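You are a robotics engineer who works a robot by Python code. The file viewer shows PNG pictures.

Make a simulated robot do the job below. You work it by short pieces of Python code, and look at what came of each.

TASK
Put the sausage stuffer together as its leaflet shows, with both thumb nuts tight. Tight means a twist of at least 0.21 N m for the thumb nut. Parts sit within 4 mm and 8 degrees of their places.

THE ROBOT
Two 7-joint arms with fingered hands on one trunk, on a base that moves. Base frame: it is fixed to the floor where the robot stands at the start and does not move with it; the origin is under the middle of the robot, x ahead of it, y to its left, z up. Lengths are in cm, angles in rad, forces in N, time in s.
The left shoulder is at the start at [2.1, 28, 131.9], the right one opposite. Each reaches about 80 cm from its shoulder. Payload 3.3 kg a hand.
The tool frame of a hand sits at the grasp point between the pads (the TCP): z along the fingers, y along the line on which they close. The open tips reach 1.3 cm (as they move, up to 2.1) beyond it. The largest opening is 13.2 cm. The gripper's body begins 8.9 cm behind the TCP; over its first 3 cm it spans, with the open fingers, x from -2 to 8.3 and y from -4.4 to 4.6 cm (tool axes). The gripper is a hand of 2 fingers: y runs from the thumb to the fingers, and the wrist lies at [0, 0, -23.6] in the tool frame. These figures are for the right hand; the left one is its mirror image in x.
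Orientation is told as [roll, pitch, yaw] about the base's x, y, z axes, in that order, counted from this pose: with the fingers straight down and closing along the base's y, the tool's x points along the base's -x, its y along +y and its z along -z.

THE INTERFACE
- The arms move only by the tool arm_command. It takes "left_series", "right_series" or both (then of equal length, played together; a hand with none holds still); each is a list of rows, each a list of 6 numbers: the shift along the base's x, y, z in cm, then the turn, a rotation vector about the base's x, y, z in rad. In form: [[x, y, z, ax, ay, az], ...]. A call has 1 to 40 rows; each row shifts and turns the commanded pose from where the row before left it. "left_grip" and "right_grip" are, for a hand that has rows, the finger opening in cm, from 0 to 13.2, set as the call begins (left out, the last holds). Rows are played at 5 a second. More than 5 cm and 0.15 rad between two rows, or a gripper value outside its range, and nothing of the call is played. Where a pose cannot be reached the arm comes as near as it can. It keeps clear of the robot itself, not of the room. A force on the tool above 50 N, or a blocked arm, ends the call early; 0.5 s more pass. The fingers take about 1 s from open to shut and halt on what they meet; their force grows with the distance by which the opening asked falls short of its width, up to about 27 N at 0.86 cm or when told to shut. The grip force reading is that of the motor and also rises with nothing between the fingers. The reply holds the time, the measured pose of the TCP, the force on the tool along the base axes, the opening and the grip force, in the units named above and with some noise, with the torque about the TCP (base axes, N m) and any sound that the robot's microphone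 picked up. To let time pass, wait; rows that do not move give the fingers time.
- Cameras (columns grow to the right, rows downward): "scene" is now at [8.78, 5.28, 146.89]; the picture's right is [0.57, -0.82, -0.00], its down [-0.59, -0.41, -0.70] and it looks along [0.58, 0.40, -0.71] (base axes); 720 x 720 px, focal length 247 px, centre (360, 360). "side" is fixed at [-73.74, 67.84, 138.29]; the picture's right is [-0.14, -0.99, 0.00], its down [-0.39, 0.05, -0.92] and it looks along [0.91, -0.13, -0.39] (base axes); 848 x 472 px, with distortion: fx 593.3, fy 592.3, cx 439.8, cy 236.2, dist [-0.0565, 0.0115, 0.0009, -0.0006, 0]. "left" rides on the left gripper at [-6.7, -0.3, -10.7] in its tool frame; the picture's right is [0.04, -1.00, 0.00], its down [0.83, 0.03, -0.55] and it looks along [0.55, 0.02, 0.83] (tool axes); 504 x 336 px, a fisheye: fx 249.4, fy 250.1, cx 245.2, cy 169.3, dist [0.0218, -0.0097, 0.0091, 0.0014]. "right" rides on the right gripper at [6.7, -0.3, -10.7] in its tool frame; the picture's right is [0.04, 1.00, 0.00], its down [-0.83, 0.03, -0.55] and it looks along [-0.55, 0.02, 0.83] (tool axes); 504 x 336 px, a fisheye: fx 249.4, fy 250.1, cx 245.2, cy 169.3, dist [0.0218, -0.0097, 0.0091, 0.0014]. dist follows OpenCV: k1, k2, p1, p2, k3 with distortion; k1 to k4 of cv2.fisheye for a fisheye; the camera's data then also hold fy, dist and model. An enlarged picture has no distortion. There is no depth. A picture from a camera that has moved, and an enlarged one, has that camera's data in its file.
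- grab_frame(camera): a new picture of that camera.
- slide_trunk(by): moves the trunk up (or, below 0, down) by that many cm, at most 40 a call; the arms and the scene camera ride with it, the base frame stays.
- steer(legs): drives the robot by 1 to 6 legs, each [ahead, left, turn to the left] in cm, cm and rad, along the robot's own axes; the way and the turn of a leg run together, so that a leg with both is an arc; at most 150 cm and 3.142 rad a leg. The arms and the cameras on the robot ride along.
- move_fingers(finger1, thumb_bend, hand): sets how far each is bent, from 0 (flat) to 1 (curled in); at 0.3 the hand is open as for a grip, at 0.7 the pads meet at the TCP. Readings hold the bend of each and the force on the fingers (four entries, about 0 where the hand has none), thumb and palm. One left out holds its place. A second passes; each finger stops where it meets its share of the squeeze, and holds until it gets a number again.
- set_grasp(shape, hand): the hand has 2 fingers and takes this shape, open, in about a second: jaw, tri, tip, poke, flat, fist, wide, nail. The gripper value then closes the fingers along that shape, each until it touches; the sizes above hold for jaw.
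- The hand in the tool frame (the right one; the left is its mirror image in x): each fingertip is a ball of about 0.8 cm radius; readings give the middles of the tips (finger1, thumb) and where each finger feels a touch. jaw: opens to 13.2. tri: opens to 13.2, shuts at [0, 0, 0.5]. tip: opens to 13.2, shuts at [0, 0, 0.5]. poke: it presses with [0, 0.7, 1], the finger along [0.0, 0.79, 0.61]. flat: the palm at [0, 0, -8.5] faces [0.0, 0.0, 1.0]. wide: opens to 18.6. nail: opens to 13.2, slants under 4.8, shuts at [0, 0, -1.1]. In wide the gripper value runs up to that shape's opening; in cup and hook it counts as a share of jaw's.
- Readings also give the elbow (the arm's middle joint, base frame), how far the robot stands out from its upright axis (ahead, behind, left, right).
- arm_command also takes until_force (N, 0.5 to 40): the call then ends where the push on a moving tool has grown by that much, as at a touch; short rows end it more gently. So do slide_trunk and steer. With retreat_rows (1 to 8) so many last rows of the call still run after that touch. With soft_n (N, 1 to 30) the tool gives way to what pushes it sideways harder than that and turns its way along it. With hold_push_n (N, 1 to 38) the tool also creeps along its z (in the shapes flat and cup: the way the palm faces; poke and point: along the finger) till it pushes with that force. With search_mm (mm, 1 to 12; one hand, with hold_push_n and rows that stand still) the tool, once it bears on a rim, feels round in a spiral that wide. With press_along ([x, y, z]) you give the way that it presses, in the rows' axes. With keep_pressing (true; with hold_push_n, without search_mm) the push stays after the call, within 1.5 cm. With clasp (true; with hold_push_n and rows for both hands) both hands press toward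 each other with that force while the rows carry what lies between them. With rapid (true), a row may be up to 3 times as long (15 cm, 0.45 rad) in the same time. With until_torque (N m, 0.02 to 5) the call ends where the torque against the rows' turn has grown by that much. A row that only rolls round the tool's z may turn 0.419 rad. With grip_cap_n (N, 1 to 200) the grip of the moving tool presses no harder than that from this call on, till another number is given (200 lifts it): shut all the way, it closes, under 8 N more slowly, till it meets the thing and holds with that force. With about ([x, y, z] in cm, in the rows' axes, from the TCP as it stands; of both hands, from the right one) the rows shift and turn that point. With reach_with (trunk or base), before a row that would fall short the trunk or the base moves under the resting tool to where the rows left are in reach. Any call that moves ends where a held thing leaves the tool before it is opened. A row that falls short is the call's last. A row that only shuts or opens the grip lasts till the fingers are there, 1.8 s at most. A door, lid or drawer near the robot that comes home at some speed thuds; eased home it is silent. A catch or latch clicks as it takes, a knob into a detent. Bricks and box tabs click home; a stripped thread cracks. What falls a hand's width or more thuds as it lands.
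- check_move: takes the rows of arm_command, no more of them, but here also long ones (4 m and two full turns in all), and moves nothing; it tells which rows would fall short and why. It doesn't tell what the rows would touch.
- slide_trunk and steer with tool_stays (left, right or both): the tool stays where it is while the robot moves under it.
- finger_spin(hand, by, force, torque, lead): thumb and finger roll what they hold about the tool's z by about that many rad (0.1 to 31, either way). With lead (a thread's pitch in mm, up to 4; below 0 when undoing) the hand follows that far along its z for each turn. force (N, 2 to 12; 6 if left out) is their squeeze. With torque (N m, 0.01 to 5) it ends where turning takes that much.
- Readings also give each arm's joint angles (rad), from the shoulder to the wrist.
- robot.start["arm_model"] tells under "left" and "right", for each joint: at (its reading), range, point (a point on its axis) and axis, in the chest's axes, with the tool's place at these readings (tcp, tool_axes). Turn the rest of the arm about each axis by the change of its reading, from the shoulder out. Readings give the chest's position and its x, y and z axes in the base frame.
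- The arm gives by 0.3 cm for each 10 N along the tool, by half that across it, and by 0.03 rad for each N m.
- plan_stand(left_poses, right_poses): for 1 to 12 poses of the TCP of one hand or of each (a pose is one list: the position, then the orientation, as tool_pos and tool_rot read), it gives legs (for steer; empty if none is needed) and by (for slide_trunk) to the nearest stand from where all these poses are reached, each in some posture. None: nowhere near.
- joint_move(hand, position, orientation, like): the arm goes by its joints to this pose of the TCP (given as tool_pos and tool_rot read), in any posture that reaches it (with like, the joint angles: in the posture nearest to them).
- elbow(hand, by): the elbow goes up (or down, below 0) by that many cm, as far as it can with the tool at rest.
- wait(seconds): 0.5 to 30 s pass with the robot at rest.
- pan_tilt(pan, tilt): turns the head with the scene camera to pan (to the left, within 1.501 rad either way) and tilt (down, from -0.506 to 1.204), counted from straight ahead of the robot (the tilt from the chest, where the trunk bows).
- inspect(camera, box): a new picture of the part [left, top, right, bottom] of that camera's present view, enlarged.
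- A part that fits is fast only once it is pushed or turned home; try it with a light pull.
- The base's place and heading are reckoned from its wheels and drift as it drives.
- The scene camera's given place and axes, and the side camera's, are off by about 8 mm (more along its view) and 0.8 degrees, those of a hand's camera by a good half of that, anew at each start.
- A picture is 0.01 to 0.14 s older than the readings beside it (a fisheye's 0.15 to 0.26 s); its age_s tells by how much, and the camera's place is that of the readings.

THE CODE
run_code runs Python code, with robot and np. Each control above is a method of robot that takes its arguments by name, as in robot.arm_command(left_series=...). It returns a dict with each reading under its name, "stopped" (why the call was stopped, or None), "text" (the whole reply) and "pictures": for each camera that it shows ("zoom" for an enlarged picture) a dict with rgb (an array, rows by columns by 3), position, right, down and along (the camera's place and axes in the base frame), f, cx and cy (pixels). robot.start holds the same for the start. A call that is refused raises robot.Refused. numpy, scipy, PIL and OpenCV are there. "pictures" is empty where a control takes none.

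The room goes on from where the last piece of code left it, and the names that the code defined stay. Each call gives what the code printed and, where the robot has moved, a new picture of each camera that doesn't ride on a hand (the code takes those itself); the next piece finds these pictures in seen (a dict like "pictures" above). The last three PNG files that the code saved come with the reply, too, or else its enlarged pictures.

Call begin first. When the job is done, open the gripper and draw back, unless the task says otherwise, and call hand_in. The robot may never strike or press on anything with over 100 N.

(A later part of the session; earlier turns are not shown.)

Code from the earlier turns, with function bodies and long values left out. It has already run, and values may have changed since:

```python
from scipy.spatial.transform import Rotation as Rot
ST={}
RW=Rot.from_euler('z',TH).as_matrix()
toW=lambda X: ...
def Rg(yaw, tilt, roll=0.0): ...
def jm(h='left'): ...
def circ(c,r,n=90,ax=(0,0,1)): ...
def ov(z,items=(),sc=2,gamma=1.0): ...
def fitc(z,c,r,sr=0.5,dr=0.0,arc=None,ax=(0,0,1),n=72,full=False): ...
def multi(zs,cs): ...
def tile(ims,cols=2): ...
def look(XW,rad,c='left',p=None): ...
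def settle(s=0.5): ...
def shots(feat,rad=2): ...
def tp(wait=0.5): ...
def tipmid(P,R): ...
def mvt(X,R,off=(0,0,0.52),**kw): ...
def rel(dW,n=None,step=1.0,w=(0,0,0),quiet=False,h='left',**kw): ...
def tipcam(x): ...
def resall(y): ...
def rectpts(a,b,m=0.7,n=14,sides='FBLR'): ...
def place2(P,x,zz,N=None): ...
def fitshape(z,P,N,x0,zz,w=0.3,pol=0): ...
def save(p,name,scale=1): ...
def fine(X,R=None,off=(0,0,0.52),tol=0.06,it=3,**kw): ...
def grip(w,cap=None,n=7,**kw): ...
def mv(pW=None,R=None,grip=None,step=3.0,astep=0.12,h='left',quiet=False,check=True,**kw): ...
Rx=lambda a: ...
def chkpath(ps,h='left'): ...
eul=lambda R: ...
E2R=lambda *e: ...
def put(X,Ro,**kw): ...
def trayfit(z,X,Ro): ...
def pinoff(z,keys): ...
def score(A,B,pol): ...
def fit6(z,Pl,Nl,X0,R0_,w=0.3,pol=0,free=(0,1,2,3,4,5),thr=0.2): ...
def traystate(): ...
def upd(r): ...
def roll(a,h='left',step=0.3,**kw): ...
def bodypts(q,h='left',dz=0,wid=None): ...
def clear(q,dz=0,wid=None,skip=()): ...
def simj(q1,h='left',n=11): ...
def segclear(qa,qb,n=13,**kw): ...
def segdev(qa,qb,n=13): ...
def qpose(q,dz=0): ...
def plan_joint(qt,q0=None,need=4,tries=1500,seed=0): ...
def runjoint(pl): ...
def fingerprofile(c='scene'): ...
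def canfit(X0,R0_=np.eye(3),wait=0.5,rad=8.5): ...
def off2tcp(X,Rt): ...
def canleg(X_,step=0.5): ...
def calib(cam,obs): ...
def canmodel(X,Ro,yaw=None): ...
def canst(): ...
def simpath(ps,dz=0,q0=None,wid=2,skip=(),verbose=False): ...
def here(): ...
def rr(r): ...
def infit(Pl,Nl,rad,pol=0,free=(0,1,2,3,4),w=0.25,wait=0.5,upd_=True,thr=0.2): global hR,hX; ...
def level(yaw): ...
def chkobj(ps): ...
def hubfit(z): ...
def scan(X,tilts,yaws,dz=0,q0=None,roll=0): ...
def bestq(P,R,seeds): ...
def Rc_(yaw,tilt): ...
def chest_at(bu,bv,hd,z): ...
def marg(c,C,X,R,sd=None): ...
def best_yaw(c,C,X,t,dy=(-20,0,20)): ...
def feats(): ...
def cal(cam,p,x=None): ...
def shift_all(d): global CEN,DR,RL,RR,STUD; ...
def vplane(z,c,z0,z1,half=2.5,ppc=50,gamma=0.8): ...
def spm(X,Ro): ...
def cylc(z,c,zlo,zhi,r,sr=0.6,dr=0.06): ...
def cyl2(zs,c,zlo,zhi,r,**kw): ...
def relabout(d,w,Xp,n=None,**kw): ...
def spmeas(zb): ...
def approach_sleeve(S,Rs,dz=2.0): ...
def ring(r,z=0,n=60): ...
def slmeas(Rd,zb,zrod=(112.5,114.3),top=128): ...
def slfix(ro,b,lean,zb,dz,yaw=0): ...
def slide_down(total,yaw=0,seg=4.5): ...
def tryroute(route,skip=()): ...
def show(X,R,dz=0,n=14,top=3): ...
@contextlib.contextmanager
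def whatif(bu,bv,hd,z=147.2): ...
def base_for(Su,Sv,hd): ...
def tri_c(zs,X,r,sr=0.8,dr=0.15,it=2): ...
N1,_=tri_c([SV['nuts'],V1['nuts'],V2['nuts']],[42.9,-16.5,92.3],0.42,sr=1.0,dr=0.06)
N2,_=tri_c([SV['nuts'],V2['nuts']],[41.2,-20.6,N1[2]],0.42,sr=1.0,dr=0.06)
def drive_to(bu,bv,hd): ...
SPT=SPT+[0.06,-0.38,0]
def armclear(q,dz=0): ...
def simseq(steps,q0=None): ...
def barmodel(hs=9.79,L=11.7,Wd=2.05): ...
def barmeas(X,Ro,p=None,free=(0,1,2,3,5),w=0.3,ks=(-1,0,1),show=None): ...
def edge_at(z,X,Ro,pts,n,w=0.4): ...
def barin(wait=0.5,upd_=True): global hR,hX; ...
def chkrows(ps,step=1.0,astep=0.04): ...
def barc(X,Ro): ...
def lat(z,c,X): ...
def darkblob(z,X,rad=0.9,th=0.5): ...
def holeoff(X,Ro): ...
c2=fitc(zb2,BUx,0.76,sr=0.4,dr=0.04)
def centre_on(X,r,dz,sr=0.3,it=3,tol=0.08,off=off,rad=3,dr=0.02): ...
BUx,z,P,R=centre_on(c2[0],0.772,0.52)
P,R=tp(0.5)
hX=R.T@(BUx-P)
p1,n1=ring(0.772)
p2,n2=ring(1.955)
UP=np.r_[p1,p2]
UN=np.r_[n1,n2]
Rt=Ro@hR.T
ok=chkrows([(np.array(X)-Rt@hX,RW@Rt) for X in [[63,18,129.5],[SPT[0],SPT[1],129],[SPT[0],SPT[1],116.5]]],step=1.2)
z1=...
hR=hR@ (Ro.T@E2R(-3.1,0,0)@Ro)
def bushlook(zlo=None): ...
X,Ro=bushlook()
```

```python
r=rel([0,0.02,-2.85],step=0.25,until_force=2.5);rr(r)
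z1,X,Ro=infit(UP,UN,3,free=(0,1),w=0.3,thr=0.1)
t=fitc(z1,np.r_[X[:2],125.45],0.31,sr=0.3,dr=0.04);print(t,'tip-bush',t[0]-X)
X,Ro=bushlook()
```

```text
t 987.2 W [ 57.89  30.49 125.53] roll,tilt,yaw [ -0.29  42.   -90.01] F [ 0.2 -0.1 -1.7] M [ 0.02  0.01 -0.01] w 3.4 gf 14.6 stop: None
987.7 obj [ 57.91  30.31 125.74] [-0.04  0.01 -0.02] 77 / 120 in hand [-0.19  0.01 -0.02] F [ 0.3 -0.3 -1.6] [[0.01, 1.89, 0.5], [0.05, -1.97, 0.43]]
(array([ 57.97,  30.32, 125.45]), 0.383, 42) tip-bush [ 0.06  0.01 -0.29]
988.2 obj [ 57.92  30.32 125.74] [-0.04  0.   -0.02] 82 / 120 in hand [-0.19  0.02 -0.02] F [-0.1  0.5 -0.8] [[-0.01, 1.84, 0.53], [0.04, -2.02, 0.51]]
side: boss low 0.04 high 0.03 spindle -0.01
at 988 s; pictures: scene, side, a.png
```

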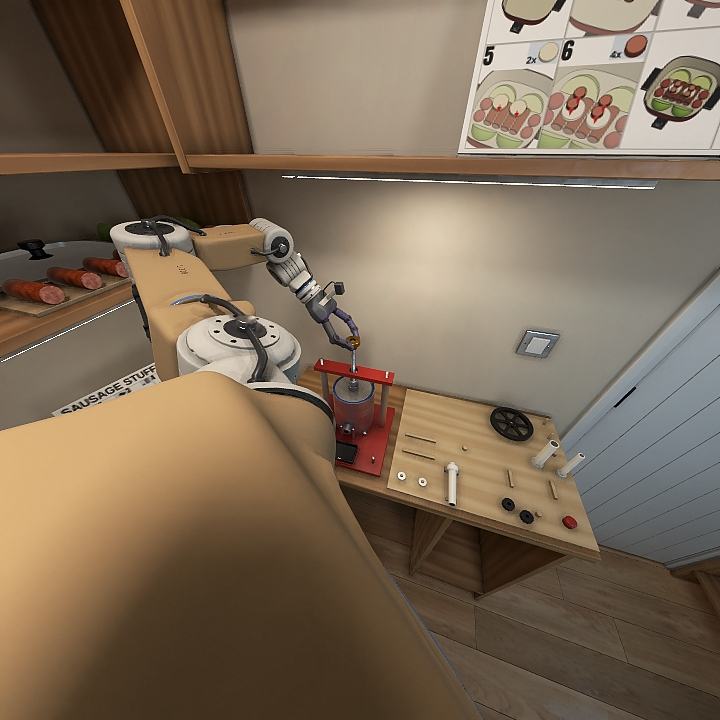

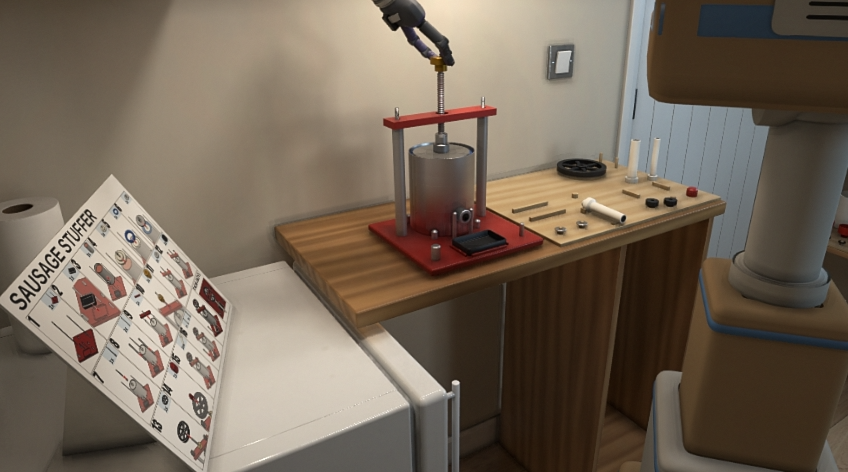

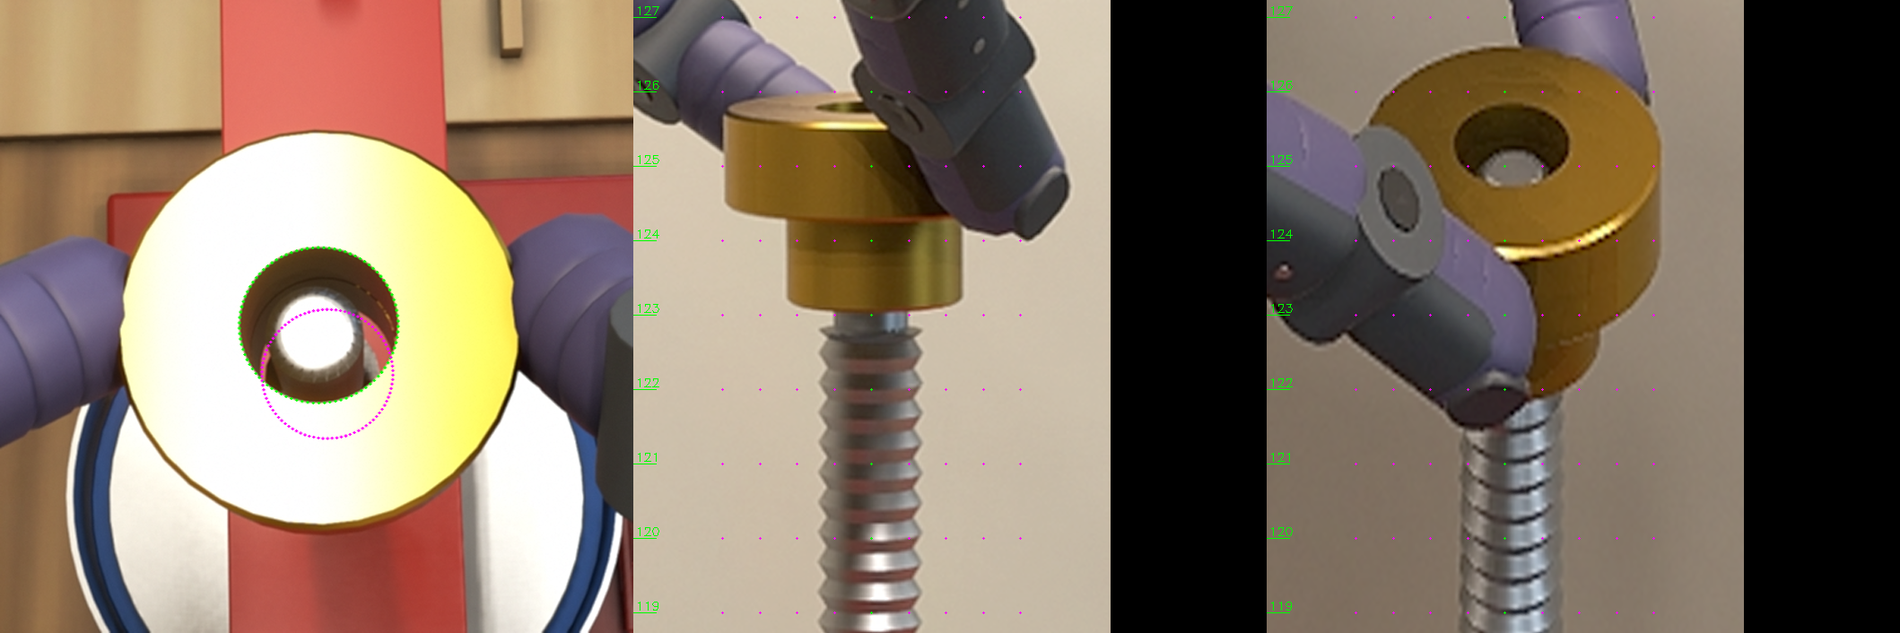

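```python
r=rel([0.04,0.03,-1.0],step=0.1,until_force=2.0);rr(r);settle(0.5);print(toW(ST['left_mean force']))
if not r['stopped']:
    for d in (3.3,3.3):
        F=toW(ST['left_mean force']);cor=np.clip(F[:2]*0.03,-0.08,0.08)*(np.linalg.norm(F[:2])>0.8)
        r=rel(np.r_[cor,-d],step=0.3,until_force=3);rr(r);settle(0.5);print(toW(ST['left_mean force']))
        if r['stopped']: break
P,R=tp(0.5);X=P+R@hX;print(X)
zS=look(X-[0,0,1],3,'side');zC=look(X-[0,0,1],4,'scene')
save(tile([vplane(zS,SPT,X[2]-5,X[2]+2,ppc=110,half=3.2),vplane(zC,SPT,X[2]-5,X[2]+2,ppc=110,half=3.2)],2),'a.png')
```

```text
t 990.7 W [ 58.03  30.42 124.6 ] roll,tilt,yaw [ -0.23  42.17 -90.07] F [-0.   0.2 -2. ] M [-0.02  0.01  0.03] w 3.4 gf 14.0 stop: None
[-0.03  0.01 -1.62]
t 993.8 W [ 58.02  30.41 121.24] roll,tilt,yaw [ -0.11  42.   -90.13] F [ 0.2  0.1 -0.8] M [-0.01  0.    0.01] w 3.39 gf 13.1 stop: None
[ 0.18 -0.02 -1.95]
t 996.8 W [ 58.04  30.5  117.96] roll,tilt,yaw [ -0.34  42.06 -90.01] F [ 0.4  0.2 -1.5] M [-0.05  0.03  0.  ] w 3.39 gf 14.0 stop: None
[ 0.25 -0.21 -1.39]
[ 58.13  30.5  118.06]
at 998 s; pictures: scene, side, a.png
```

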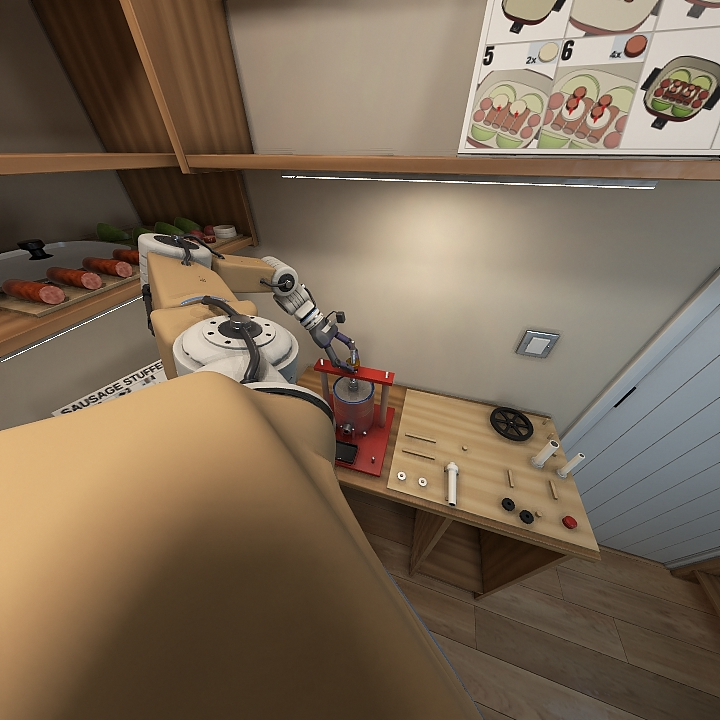

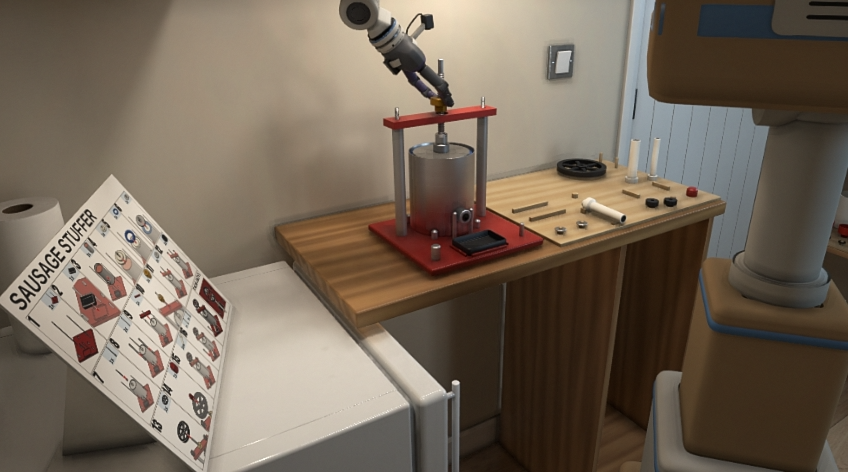

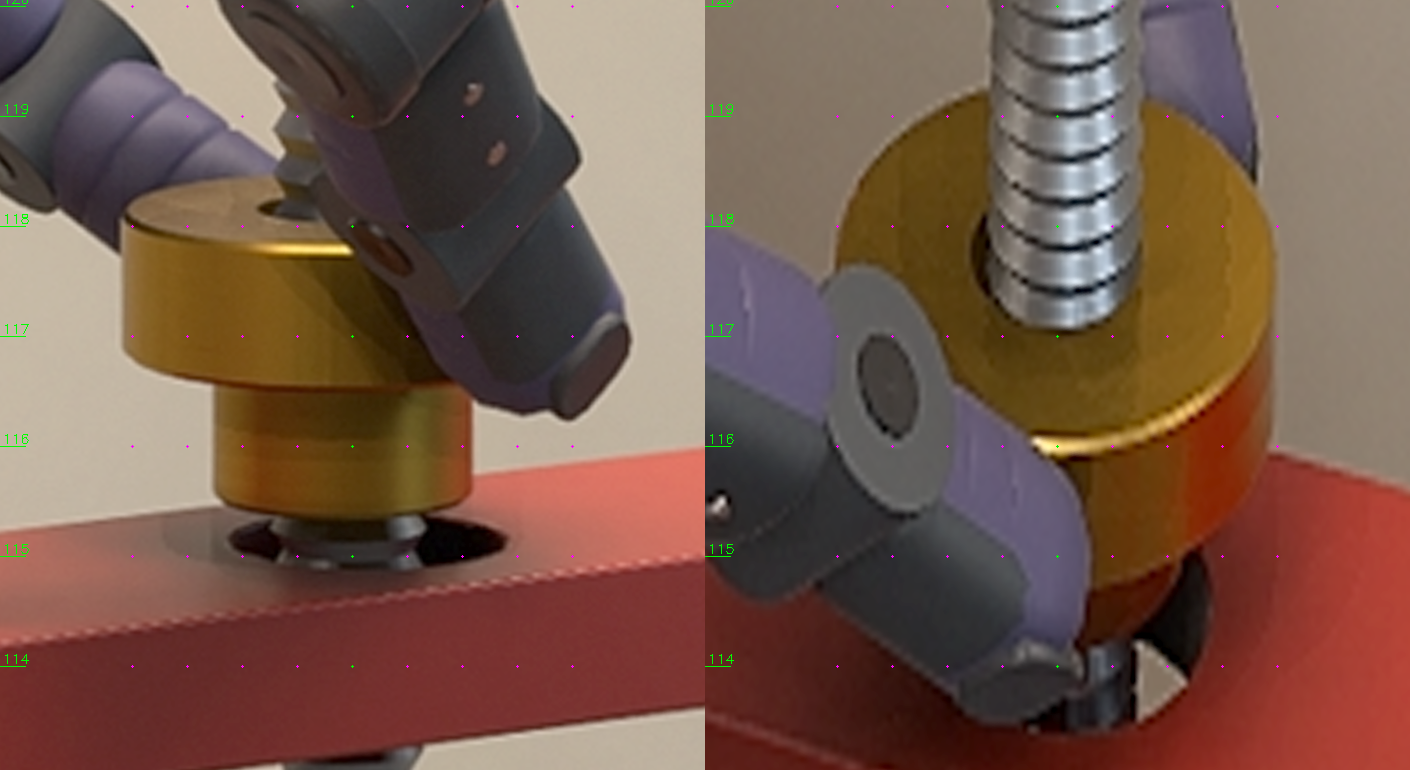

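```python
def bushbar():
    P,R=tp(0.6);X=P+R@hX;print('bush',X,'F',toW(ST['left_mean force']))
    zS=look([58.1,30.5,116.5],3,'side');zC=look([58.1,30.5,116.5],4,'scene')
    save(tile([vplane(zS,SPT,113,120,ppc=110,half=3.2),vplane(zC,SPT,113,120,ppc=110,half=3.2)],2),'a.png')
r=rel([-0.14,-0.26,-0.3],n=4,until_force=4);rr(r);bushbar()
```

```text
t 998.8 W [ 58.    30.42 117.72] roll,tilt,yaw [ -0.17  42.06 -90.01] F [-0.3  1.  -0.4] M [0.01 0.01 0.04] w 3.39 gf 14.3 stop: None
bush [ 58.04  30.2  117.83] F [ 1.02  1.26 -0.97]
at 999 s; pictures: scene, side, a.png
```

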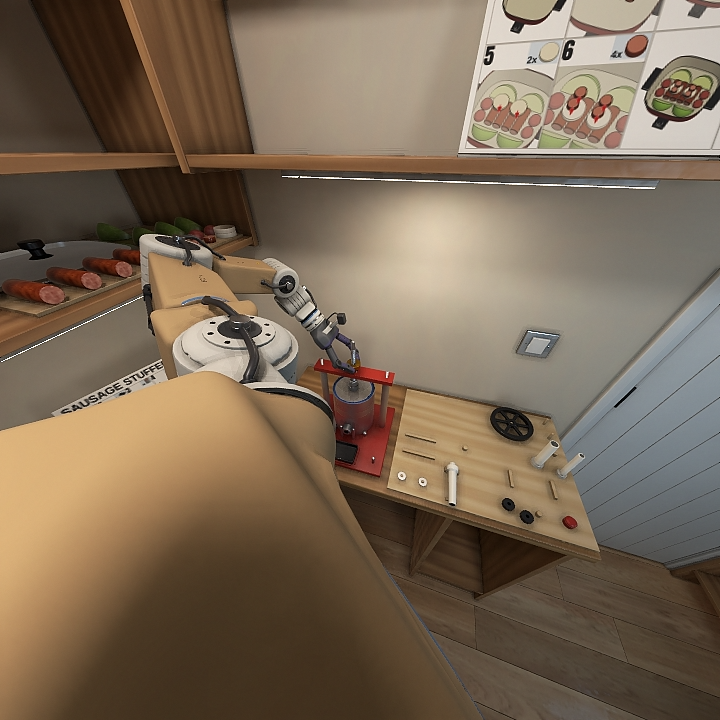

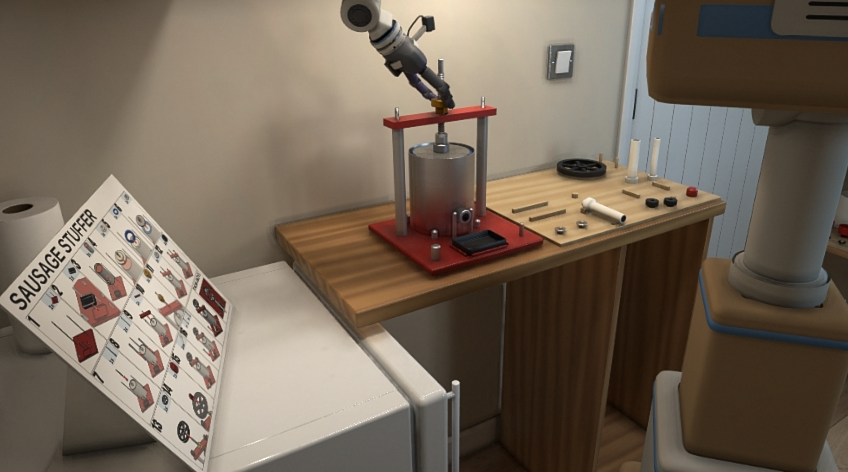

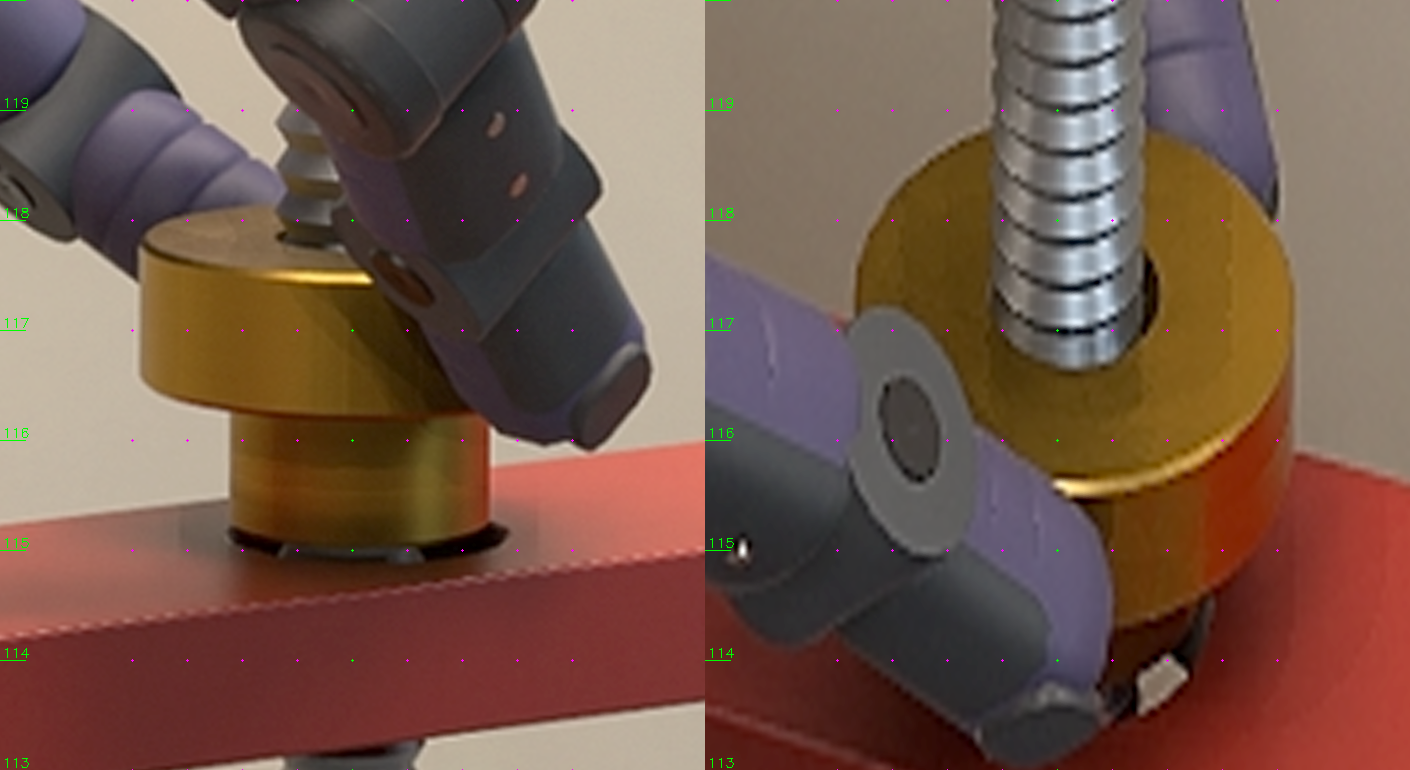

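```python
r=rel([-0.07,0.02,-0.1],n=2,until_force=4);rr(r)
r=rel([0,0,-1.8],step=0.12,until_force=4);rr(r);bushbar()
```

```text
t 1000.1 W [ 57.91  30.27 117.45] roll,tilt,yaw [ -0.17  42.06 -90.07] F [1.8 0.4 0.3] M [-0.02 -0.02  0.  ] w 3.39 gf 13.4 stop: None
t 1003.3 W [ 57.81  30.22 116.18] roll,tilt,yaw [ -0.06  42.06 -90.13] F [-0.4 -0.   0.8] M [-0.01 -0.03 -0.04] w 3.39 gf 14.1 stop: stopped in row 14 (left hand): the force on the tool changed by as much as was asked; the commanded pose now lies on the row's line, as far along as the tool got
bush [ 57.76  30.3  116.37] F [ 0.77 -0.47  0.79]
at 1004 s; pictures: scene, side, a.png
```

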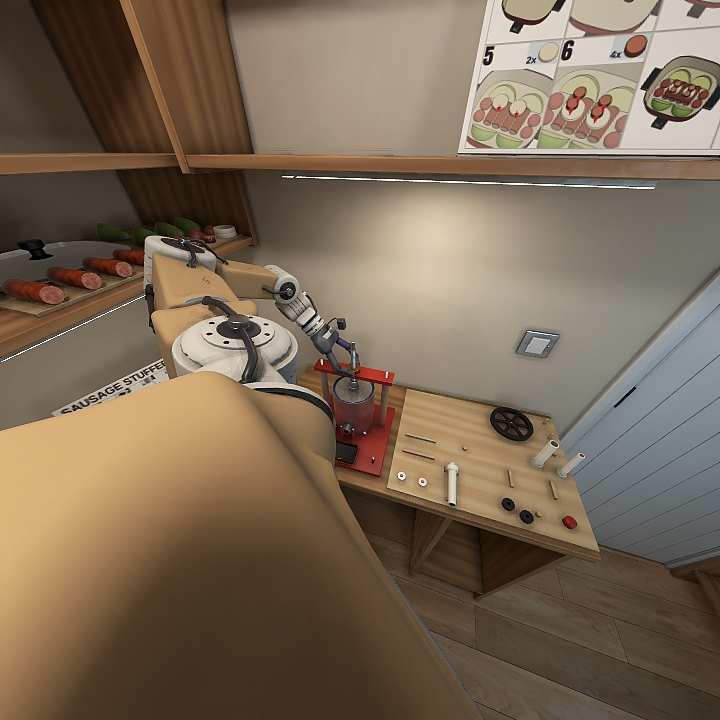

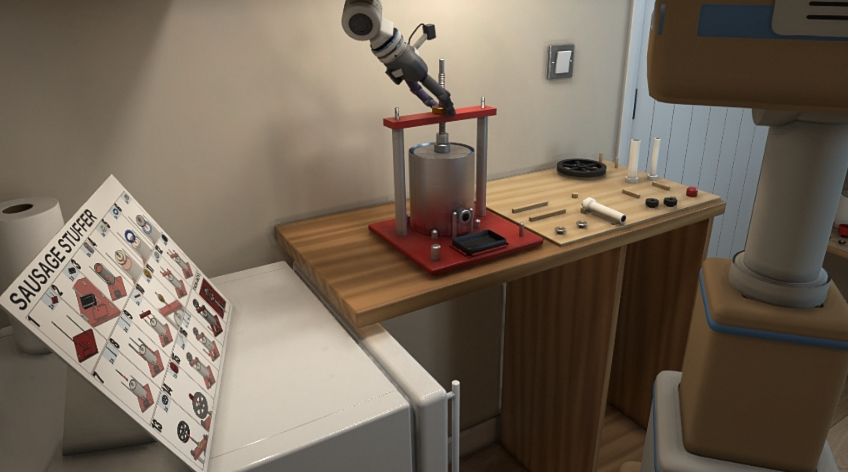

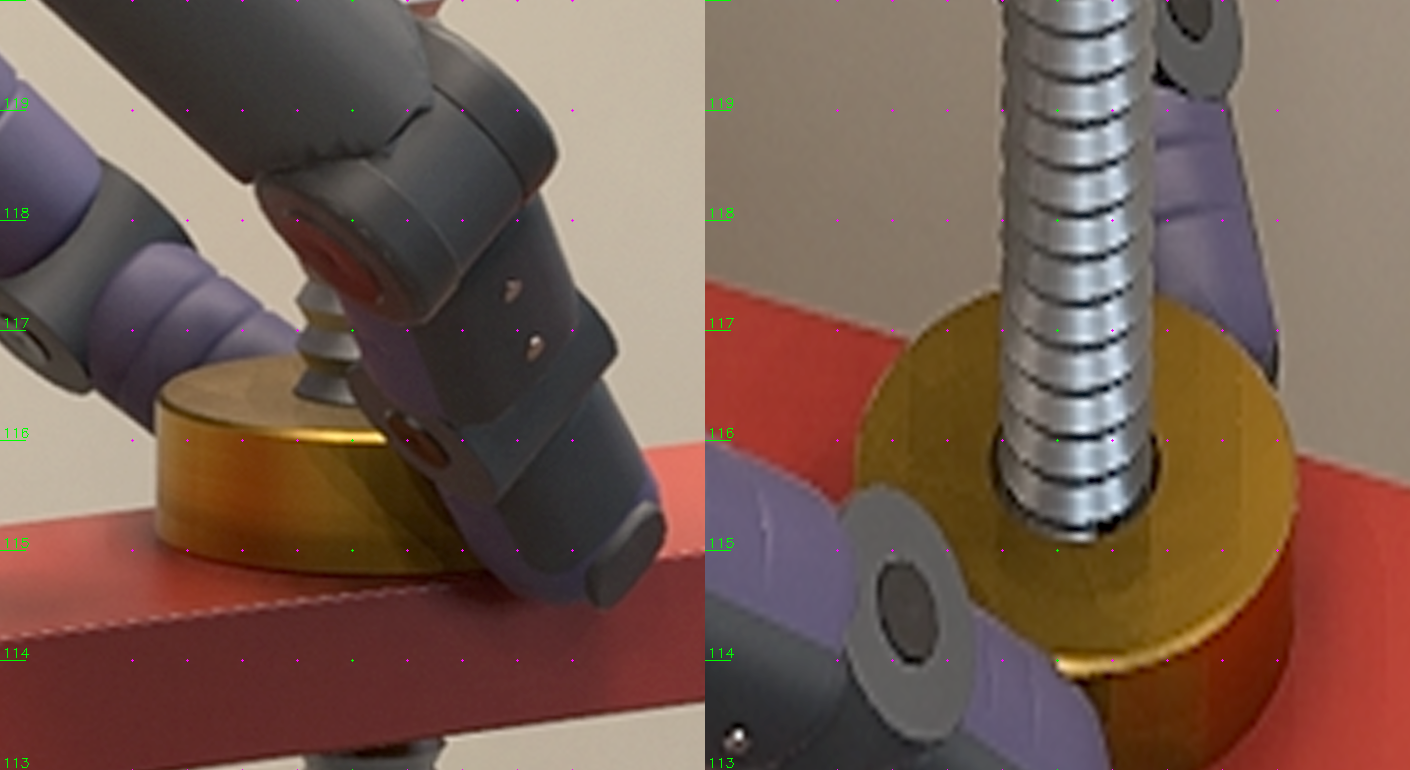

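```python
grip(5.8)
r=rel([0,0.3,3],step=0.6,until_force=3)
r=rel([0,1.0,10.5],step=1.5);jm()
settle(0.5)
zS=look([58.1,30.5,117],5,'side')
W1=np.array([42.9,11.6,91.7]);W2=np.array([42.9,5.2,91.7])
zs=[look(X,2,'side') for X in (W1,W2,N1-[0,0.3,0.8],N2-[0,0.3,0.4])]
save(tile([vplane(z,X,89.5,93.5,half=2.5,ppc=170) for z,X in zip(zs,(W1,W2,N1-[0,0.3,0],N2-[0,0.3,0]))],2),'a.png')
save(vplane(zS,SPT,106,127,half=4,ppc=60),'b.png')
R0v=Rg(-90,0)
steps=[([63,18,129],Rg(-90,40),0),([58,6,118],Rg(-90,25),0),([46,8,104],Rg(-90,8),0),([42.9,11.6,97],R0v,0),([42.9,11.6,92.1],R0v,0),([42.9,11.6,100],R0v,0),([48,10,119],R0v,0),([58,20.6,119],R0v,0),([58,20.6,116.5],R0v,0),([58,20.6,119],R0v,0),([49,22,119],R0v,0),([49,40,119],R0v,0),([58.2,40.3,119],R0v,0),([58.2,40.3,116.5],R0v,0)]
simseq(steps);chkpath([(a,b) for a,b,c in steps])
```

```text
t 1006.3 W [ 57.83  30.19 116.19] roll,tilt,yaw [ -0.23  42.   -90.01] F [0.  0.3 0.2] M [-0.04 -0.02  0.03] w 5.79 gf 0.1 stop: None
  fingers [0.0, 0.0, 0.1, 0.0, 0.1, 0.1] [[0.01, 3.67, 0.5], [0.02, -3.82, 0.58]]
t 1008.0 W [ 57.8   30.39 119.32] roll,tilt,yaw [ -0.23  42.   -90.07] F [ 0.  -0.4  0.6] M [-0.02 -0.01  0.  ] w 5.8 gf 0.1 stop: None
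t 1010.1 W [ 57.9   31.53 129.8 ] roll,tilt,yaw [ -0.23  42.   -90.01] F [-0.3  0.3  0.2] M [ 0.03  0.01 -0.02] w 5.8 gf 0.0 stop: None
q [ 1.12  2.01 -1.16  1.55 -1.14  0.82  2.24] margin [1.84 0.55 1.4  0.96 0.33 1.19 0.76] elbow [ 35.52  53.67 153.32] chest z 147.66
[63, 18, 129] 0 [ 0.18  1.75 -0.22  1.49 -0.97  0.64  2.57] m 0.43 (11.4, 'spindle') elbow [ 43.11  46.65 152.81]
[58, 6, 118] 0 [-1.15  1.99  0.86  1.64 -0.8   0.23  2.98] m 0.00 (10.4, 'spindle') elbow [ 48.2   35.91 151.74]
[46, 8, 104] 0 [-1.15  2.34  0.68  1.92 -0.72 -0.18  3.  ] X (11.5, 'rodR') elbow [ 48.25  26.64 154.53]
[42.9, 11.6, 97] 0 [-1.15  2.51  0.67  1.94 -0.84 -0.3   3.  ] X (15.9, 'bar0') elbow [ 47.04  21.95 155.76]
[42.9, 11.6, 92.1] 0 [-1.15  2.56  0.67  1.9  -0.84 -0.37  3.  ] X (17.8, 'bar0') elbow [ 46.5   20.52 156.08]
[42.9, 11.6, 100] 0 [-1.15  2.47  0.69  1.97 -0.86 -0.25  3.  ] X (17.0, 'bar0') elbow [ 47.36  22.94 155.53]
[48, 10, 119] 0 [-1.15  2.2   1.14  1.93 -1.38  0.14  3.  ] X (16.2, 'bar0') elbow [ 48.39  30.01 154.53]
[58, 20.6, 119] 0 [-0.74  2.09  0.36  1.7  -1.08  0.32  2.93] X (8.5, 'spindle') elbow [ 46.78  36.1  157.33]
[58, 20.6, 116.5] 0 [-0.83  2.09  0.37  1.69 -1.01  0.28  2.95] m 0.06 (7.0, 'spindle') elbow [ 47.27  35.58 156.24]
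[58, 20.6, 119] 0 [-0.73  2.1   0.34  1.71 -1.06  0.32  2.94] m 0.06 (7.2, 'spindle') elbow [ 46.72  35.96 157.59]
[49, 22, 119] 0 [-0.94  1.77  0.92  2.14 -1.47  0.09  3.  ] X (8.5, 'spindle') elbow [ 46.21  41.93 151.16]
[49, 40, 119] 0 [ 0.57  2.15 -1.08  2.14 -0.96  0.19  2.62] X (8.0, 'spindle') elbow [ 35.48  50.99 160.15]
[58.2, 40.3, 119] 0 [ 0.15  2.03 -0.77  1.69 -0.93  0.38  2.47] m 0.41 (8.5, 'spindle') elbow [ 40.72  46.7  159.1 ]
[58.2, 40.3, 116.5] 0 [ 0.13  1.97 -0.78  1.67 -0.9   0.34  2.47] m 0.53 (6.9, 'spindle') elbow [ 41.45  46.78 157.51]
left hand would fall short: row 3, 6, 7, 8, 11, 12, 13, 14 (row 3: joint 5, 7 at its end (1 is at the shoulder); short by 2.0 cm and 0.035 rad; another posture of the arm reaches the last pose; with reach_with the robot looks for a place from which the rows are in reach)
at 1011 s; pictures: scene, side, a.png, b.png
```

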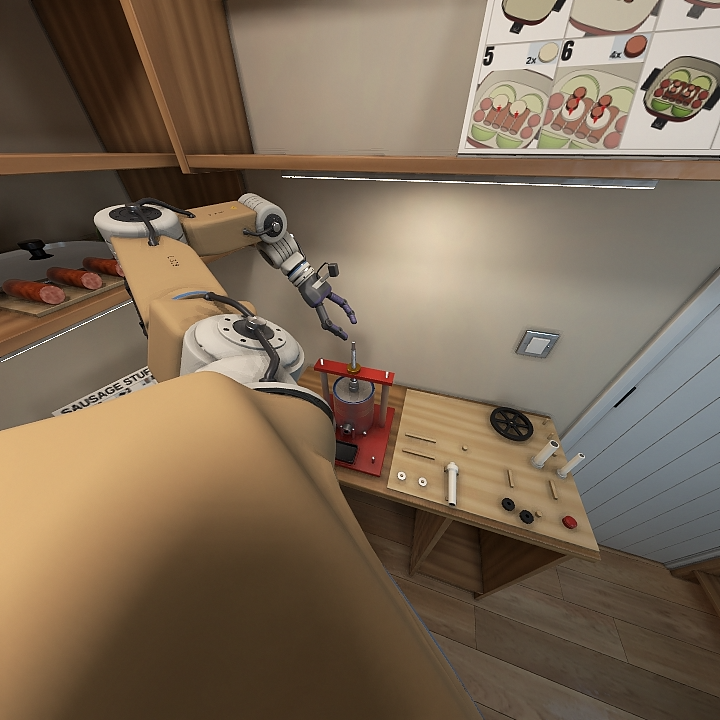

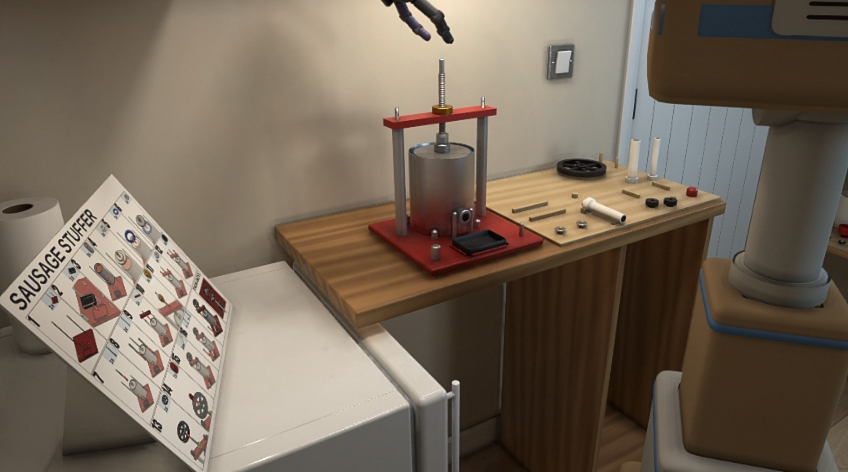

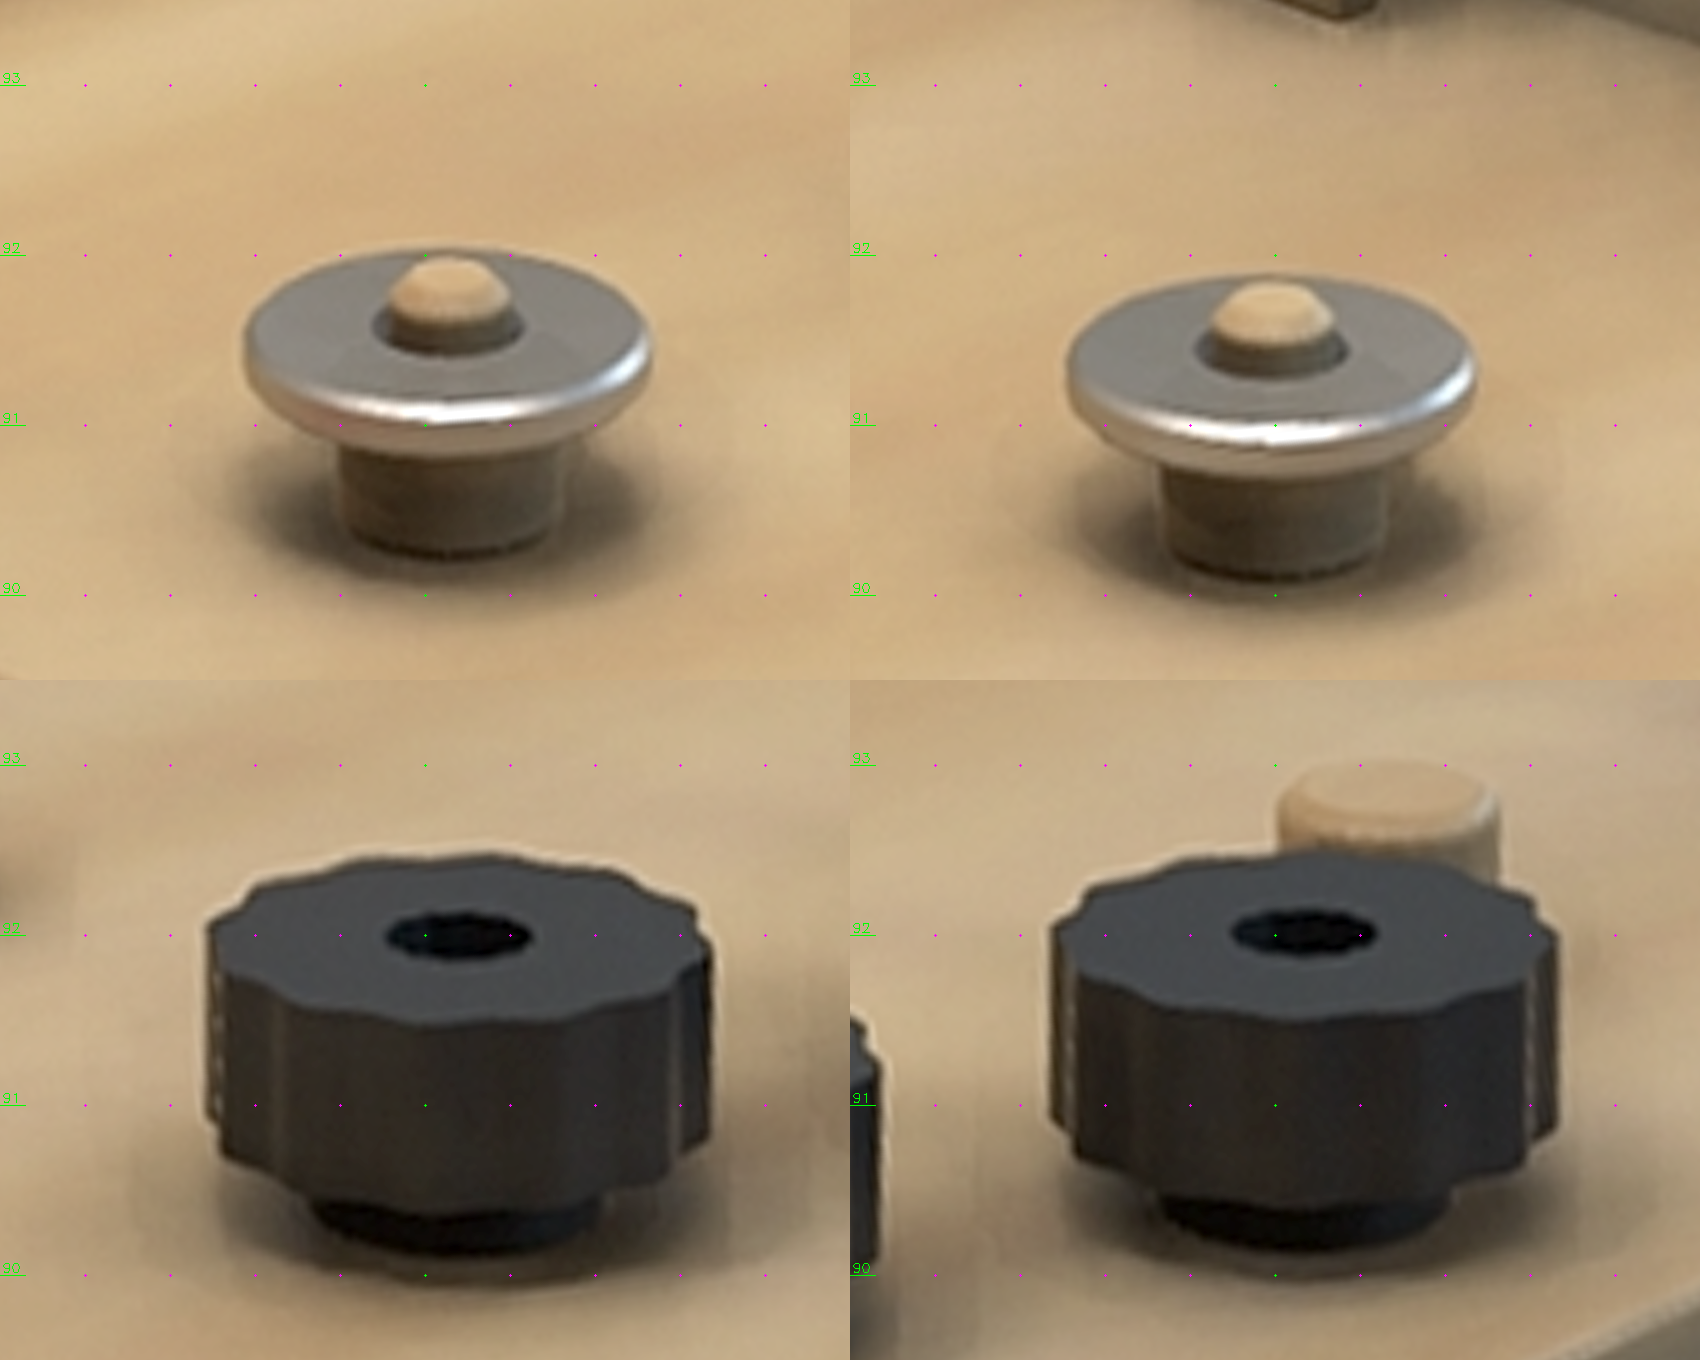

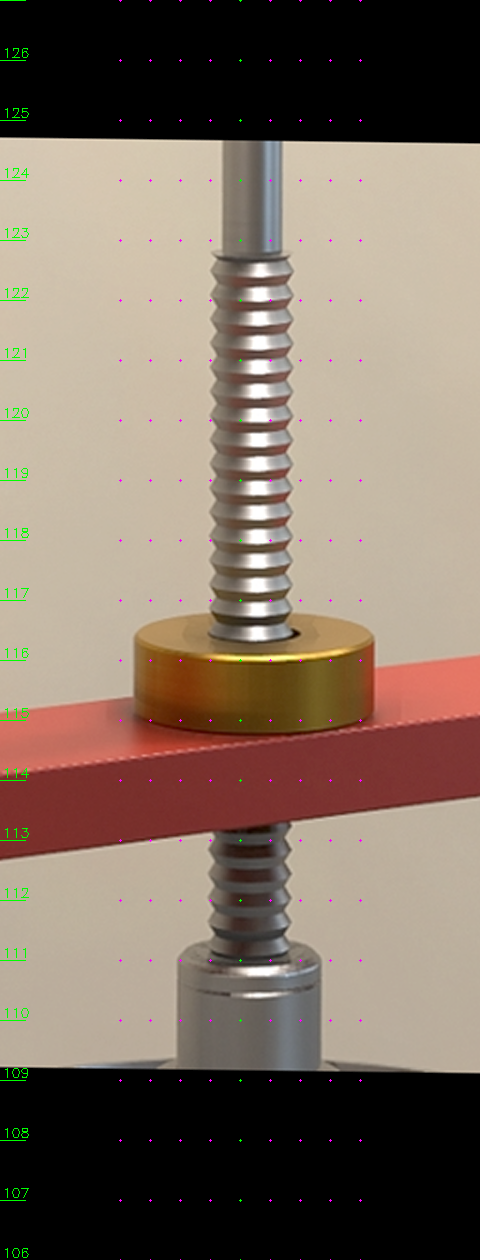

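```python
R0v=Rg(180,0)
def RgL(yaw,lean,ldir):  # hand yaw, leaning by `lean` with the fingers toward heading ldir
    return RW@Rot.from_rotvec(np.radians(lean)*np.array([np.sin(np.radians(ldir)),-np.cos(np.radians(ldir)),0])).as_matrix()@RW.T@Rg(yaw,0)
print(RW.T@RgL(-90,40,-90)-RW.T@Rg(-90,40))
steps=[([63,18,129],RgL(-110,40,-80),0),([58,4,118],RgL(-150,25,-60),0),([46,8,104],RgL(180,8,-40),0),([42.9,11.6,97],R0v,0),([42.9,11.6,92.1],R0v,0),([42.9,11.6,100],R0v,0),([52,10,110],R0v,0),([57,13,119.5],R0v,0),([58,20.6,119],R0v,0),([58,20.6,116.5],R0v,0),([58,20.6,119],R0v,0),([66,22,119],R0v,0),([66,38,119],R0v,0),([58.2,40.3,119],R0v,0),([58.2,40.3,116.5],R0v,0)]
simseq(steps);chkpath([(a,b) for a,b,c in steps])
```

```text
[[-0. -0. -0.]
 [-0. -0.  0.]
 [ 0. -0.  0.]]
[63, 18, 129] 0 [ 0.65  1.76 -0.65  1.67 -0.91  0.47  2.28] m 0.55 (11.2, 'spindle') elbow [ 41.63  48.63 152.26]
[58, 4, 118] 0 [ 1.52  1.15 -1.58  1.78 -1.12 -0.21  1.97] m 0.21 (10.8, 'spindle') elbow [ 48.68  34.92 147.05]
[46, 8, 104] 0 [ 1.47  0.86 -2.04  1.87 -1.   -0.34  1.82] m 0.42 (10.8, 'bar0') elbow [ 48.88  27.   144.37]
[42.9, 11.6, 97] 0 [ 1.24  0.83 -2.    1.71 -0.92 -0.31  1.7 ] m 0.48 (10.4, 'spindle') elbow [ 47.9   26.9  139.61]
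[42.9, 11.6, 92.1] 0 [ 1.09  0.76 -1.97  1.52 -0.82 -0.31  1.58] m 0.56 (8.1, 'counter') elbow [ 46.58  26.03 136.22]
[42.9, 11.6, 100] 0 [ 1.34  0.86 -2.03  1.81 -0.98 -0.29  1.77] m 0.48 (9.1, 'spindle') elbow [ 48.48  27.28 141.77]
[52, 10, 110] 0 [ 1.71  0.9  -2.12  1.65 -1.13  0.05  1.61] m 0.34 (8.9, 'bar0') elbow [ 49.12  28.01 149.06]
[57, 13, 119.5] 0 [ 2.03  0.97 -2.22  1.57 -1.3   0.25  1.42] m 0.16 (10.5, 'rodR') elbow [ 48.4   31.02 154.35]
[58, 20.6, 119] 0 [ 2.07  1.21 -2.19  1.64 -1.41  0.16  1.25] m 0.05 (8.5, 'spindle') elbow [ 47.64  37.76 152.25]
[58, 20.6, 116.5] 0 [ 1.97  1.22 -2.16  1.62 -1.35  0.12  1.25] m 0.06 (7.0, 'spindle') elbow [ 47.86  37.58 151.08]
[58, 20.6, 119] 0 [ 2.07  1.21 -2.19  1.64 -1.41  0.16  1.25] m 0.05 (7.2, 'spindle') elbow [ 47.65  37.76 152.23]
[66, 22, 119] 0 [ 1.94  1.04 -2.21  1.06 -1.38  0.32  0.86] m 0.06 (8.4, 'spindle') elbow [ 48.68  32.7  152.14]
[66, 38, 119] 0 [ 2.32  1.35 -2.57  1.01 -1.43  0.26  0.46] m 0.00 (7.1, 'spindle') elbow [ 46.11  42.08 151.36]
[58.2, 40.3, 119] 0 [ 0.13  2.04 -0.77  1.7  -0.9   0.39  0.91] X (8.2, 'spindle') elbow [ 40.76  46.41 159.46]
[58.2, 40.3, 116.5] 0 [ 0.11  1.98 -0.78  1.68 -0.87  0.34  0.91] m 0.53 (6.9, 'spindle') elbow [ 41.5   46.55 157.79]
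left hand would fall short: row 14, 15 (row 14: joint 3, 5 at its end (1 is at the shoulder); short by 8.0 cm and 0.0 rad; another posture of the arm reaches the last pose; with reach_with the robot looks for a place from which the rows are in reach)
at 1011 s; pictures: scene, side
```

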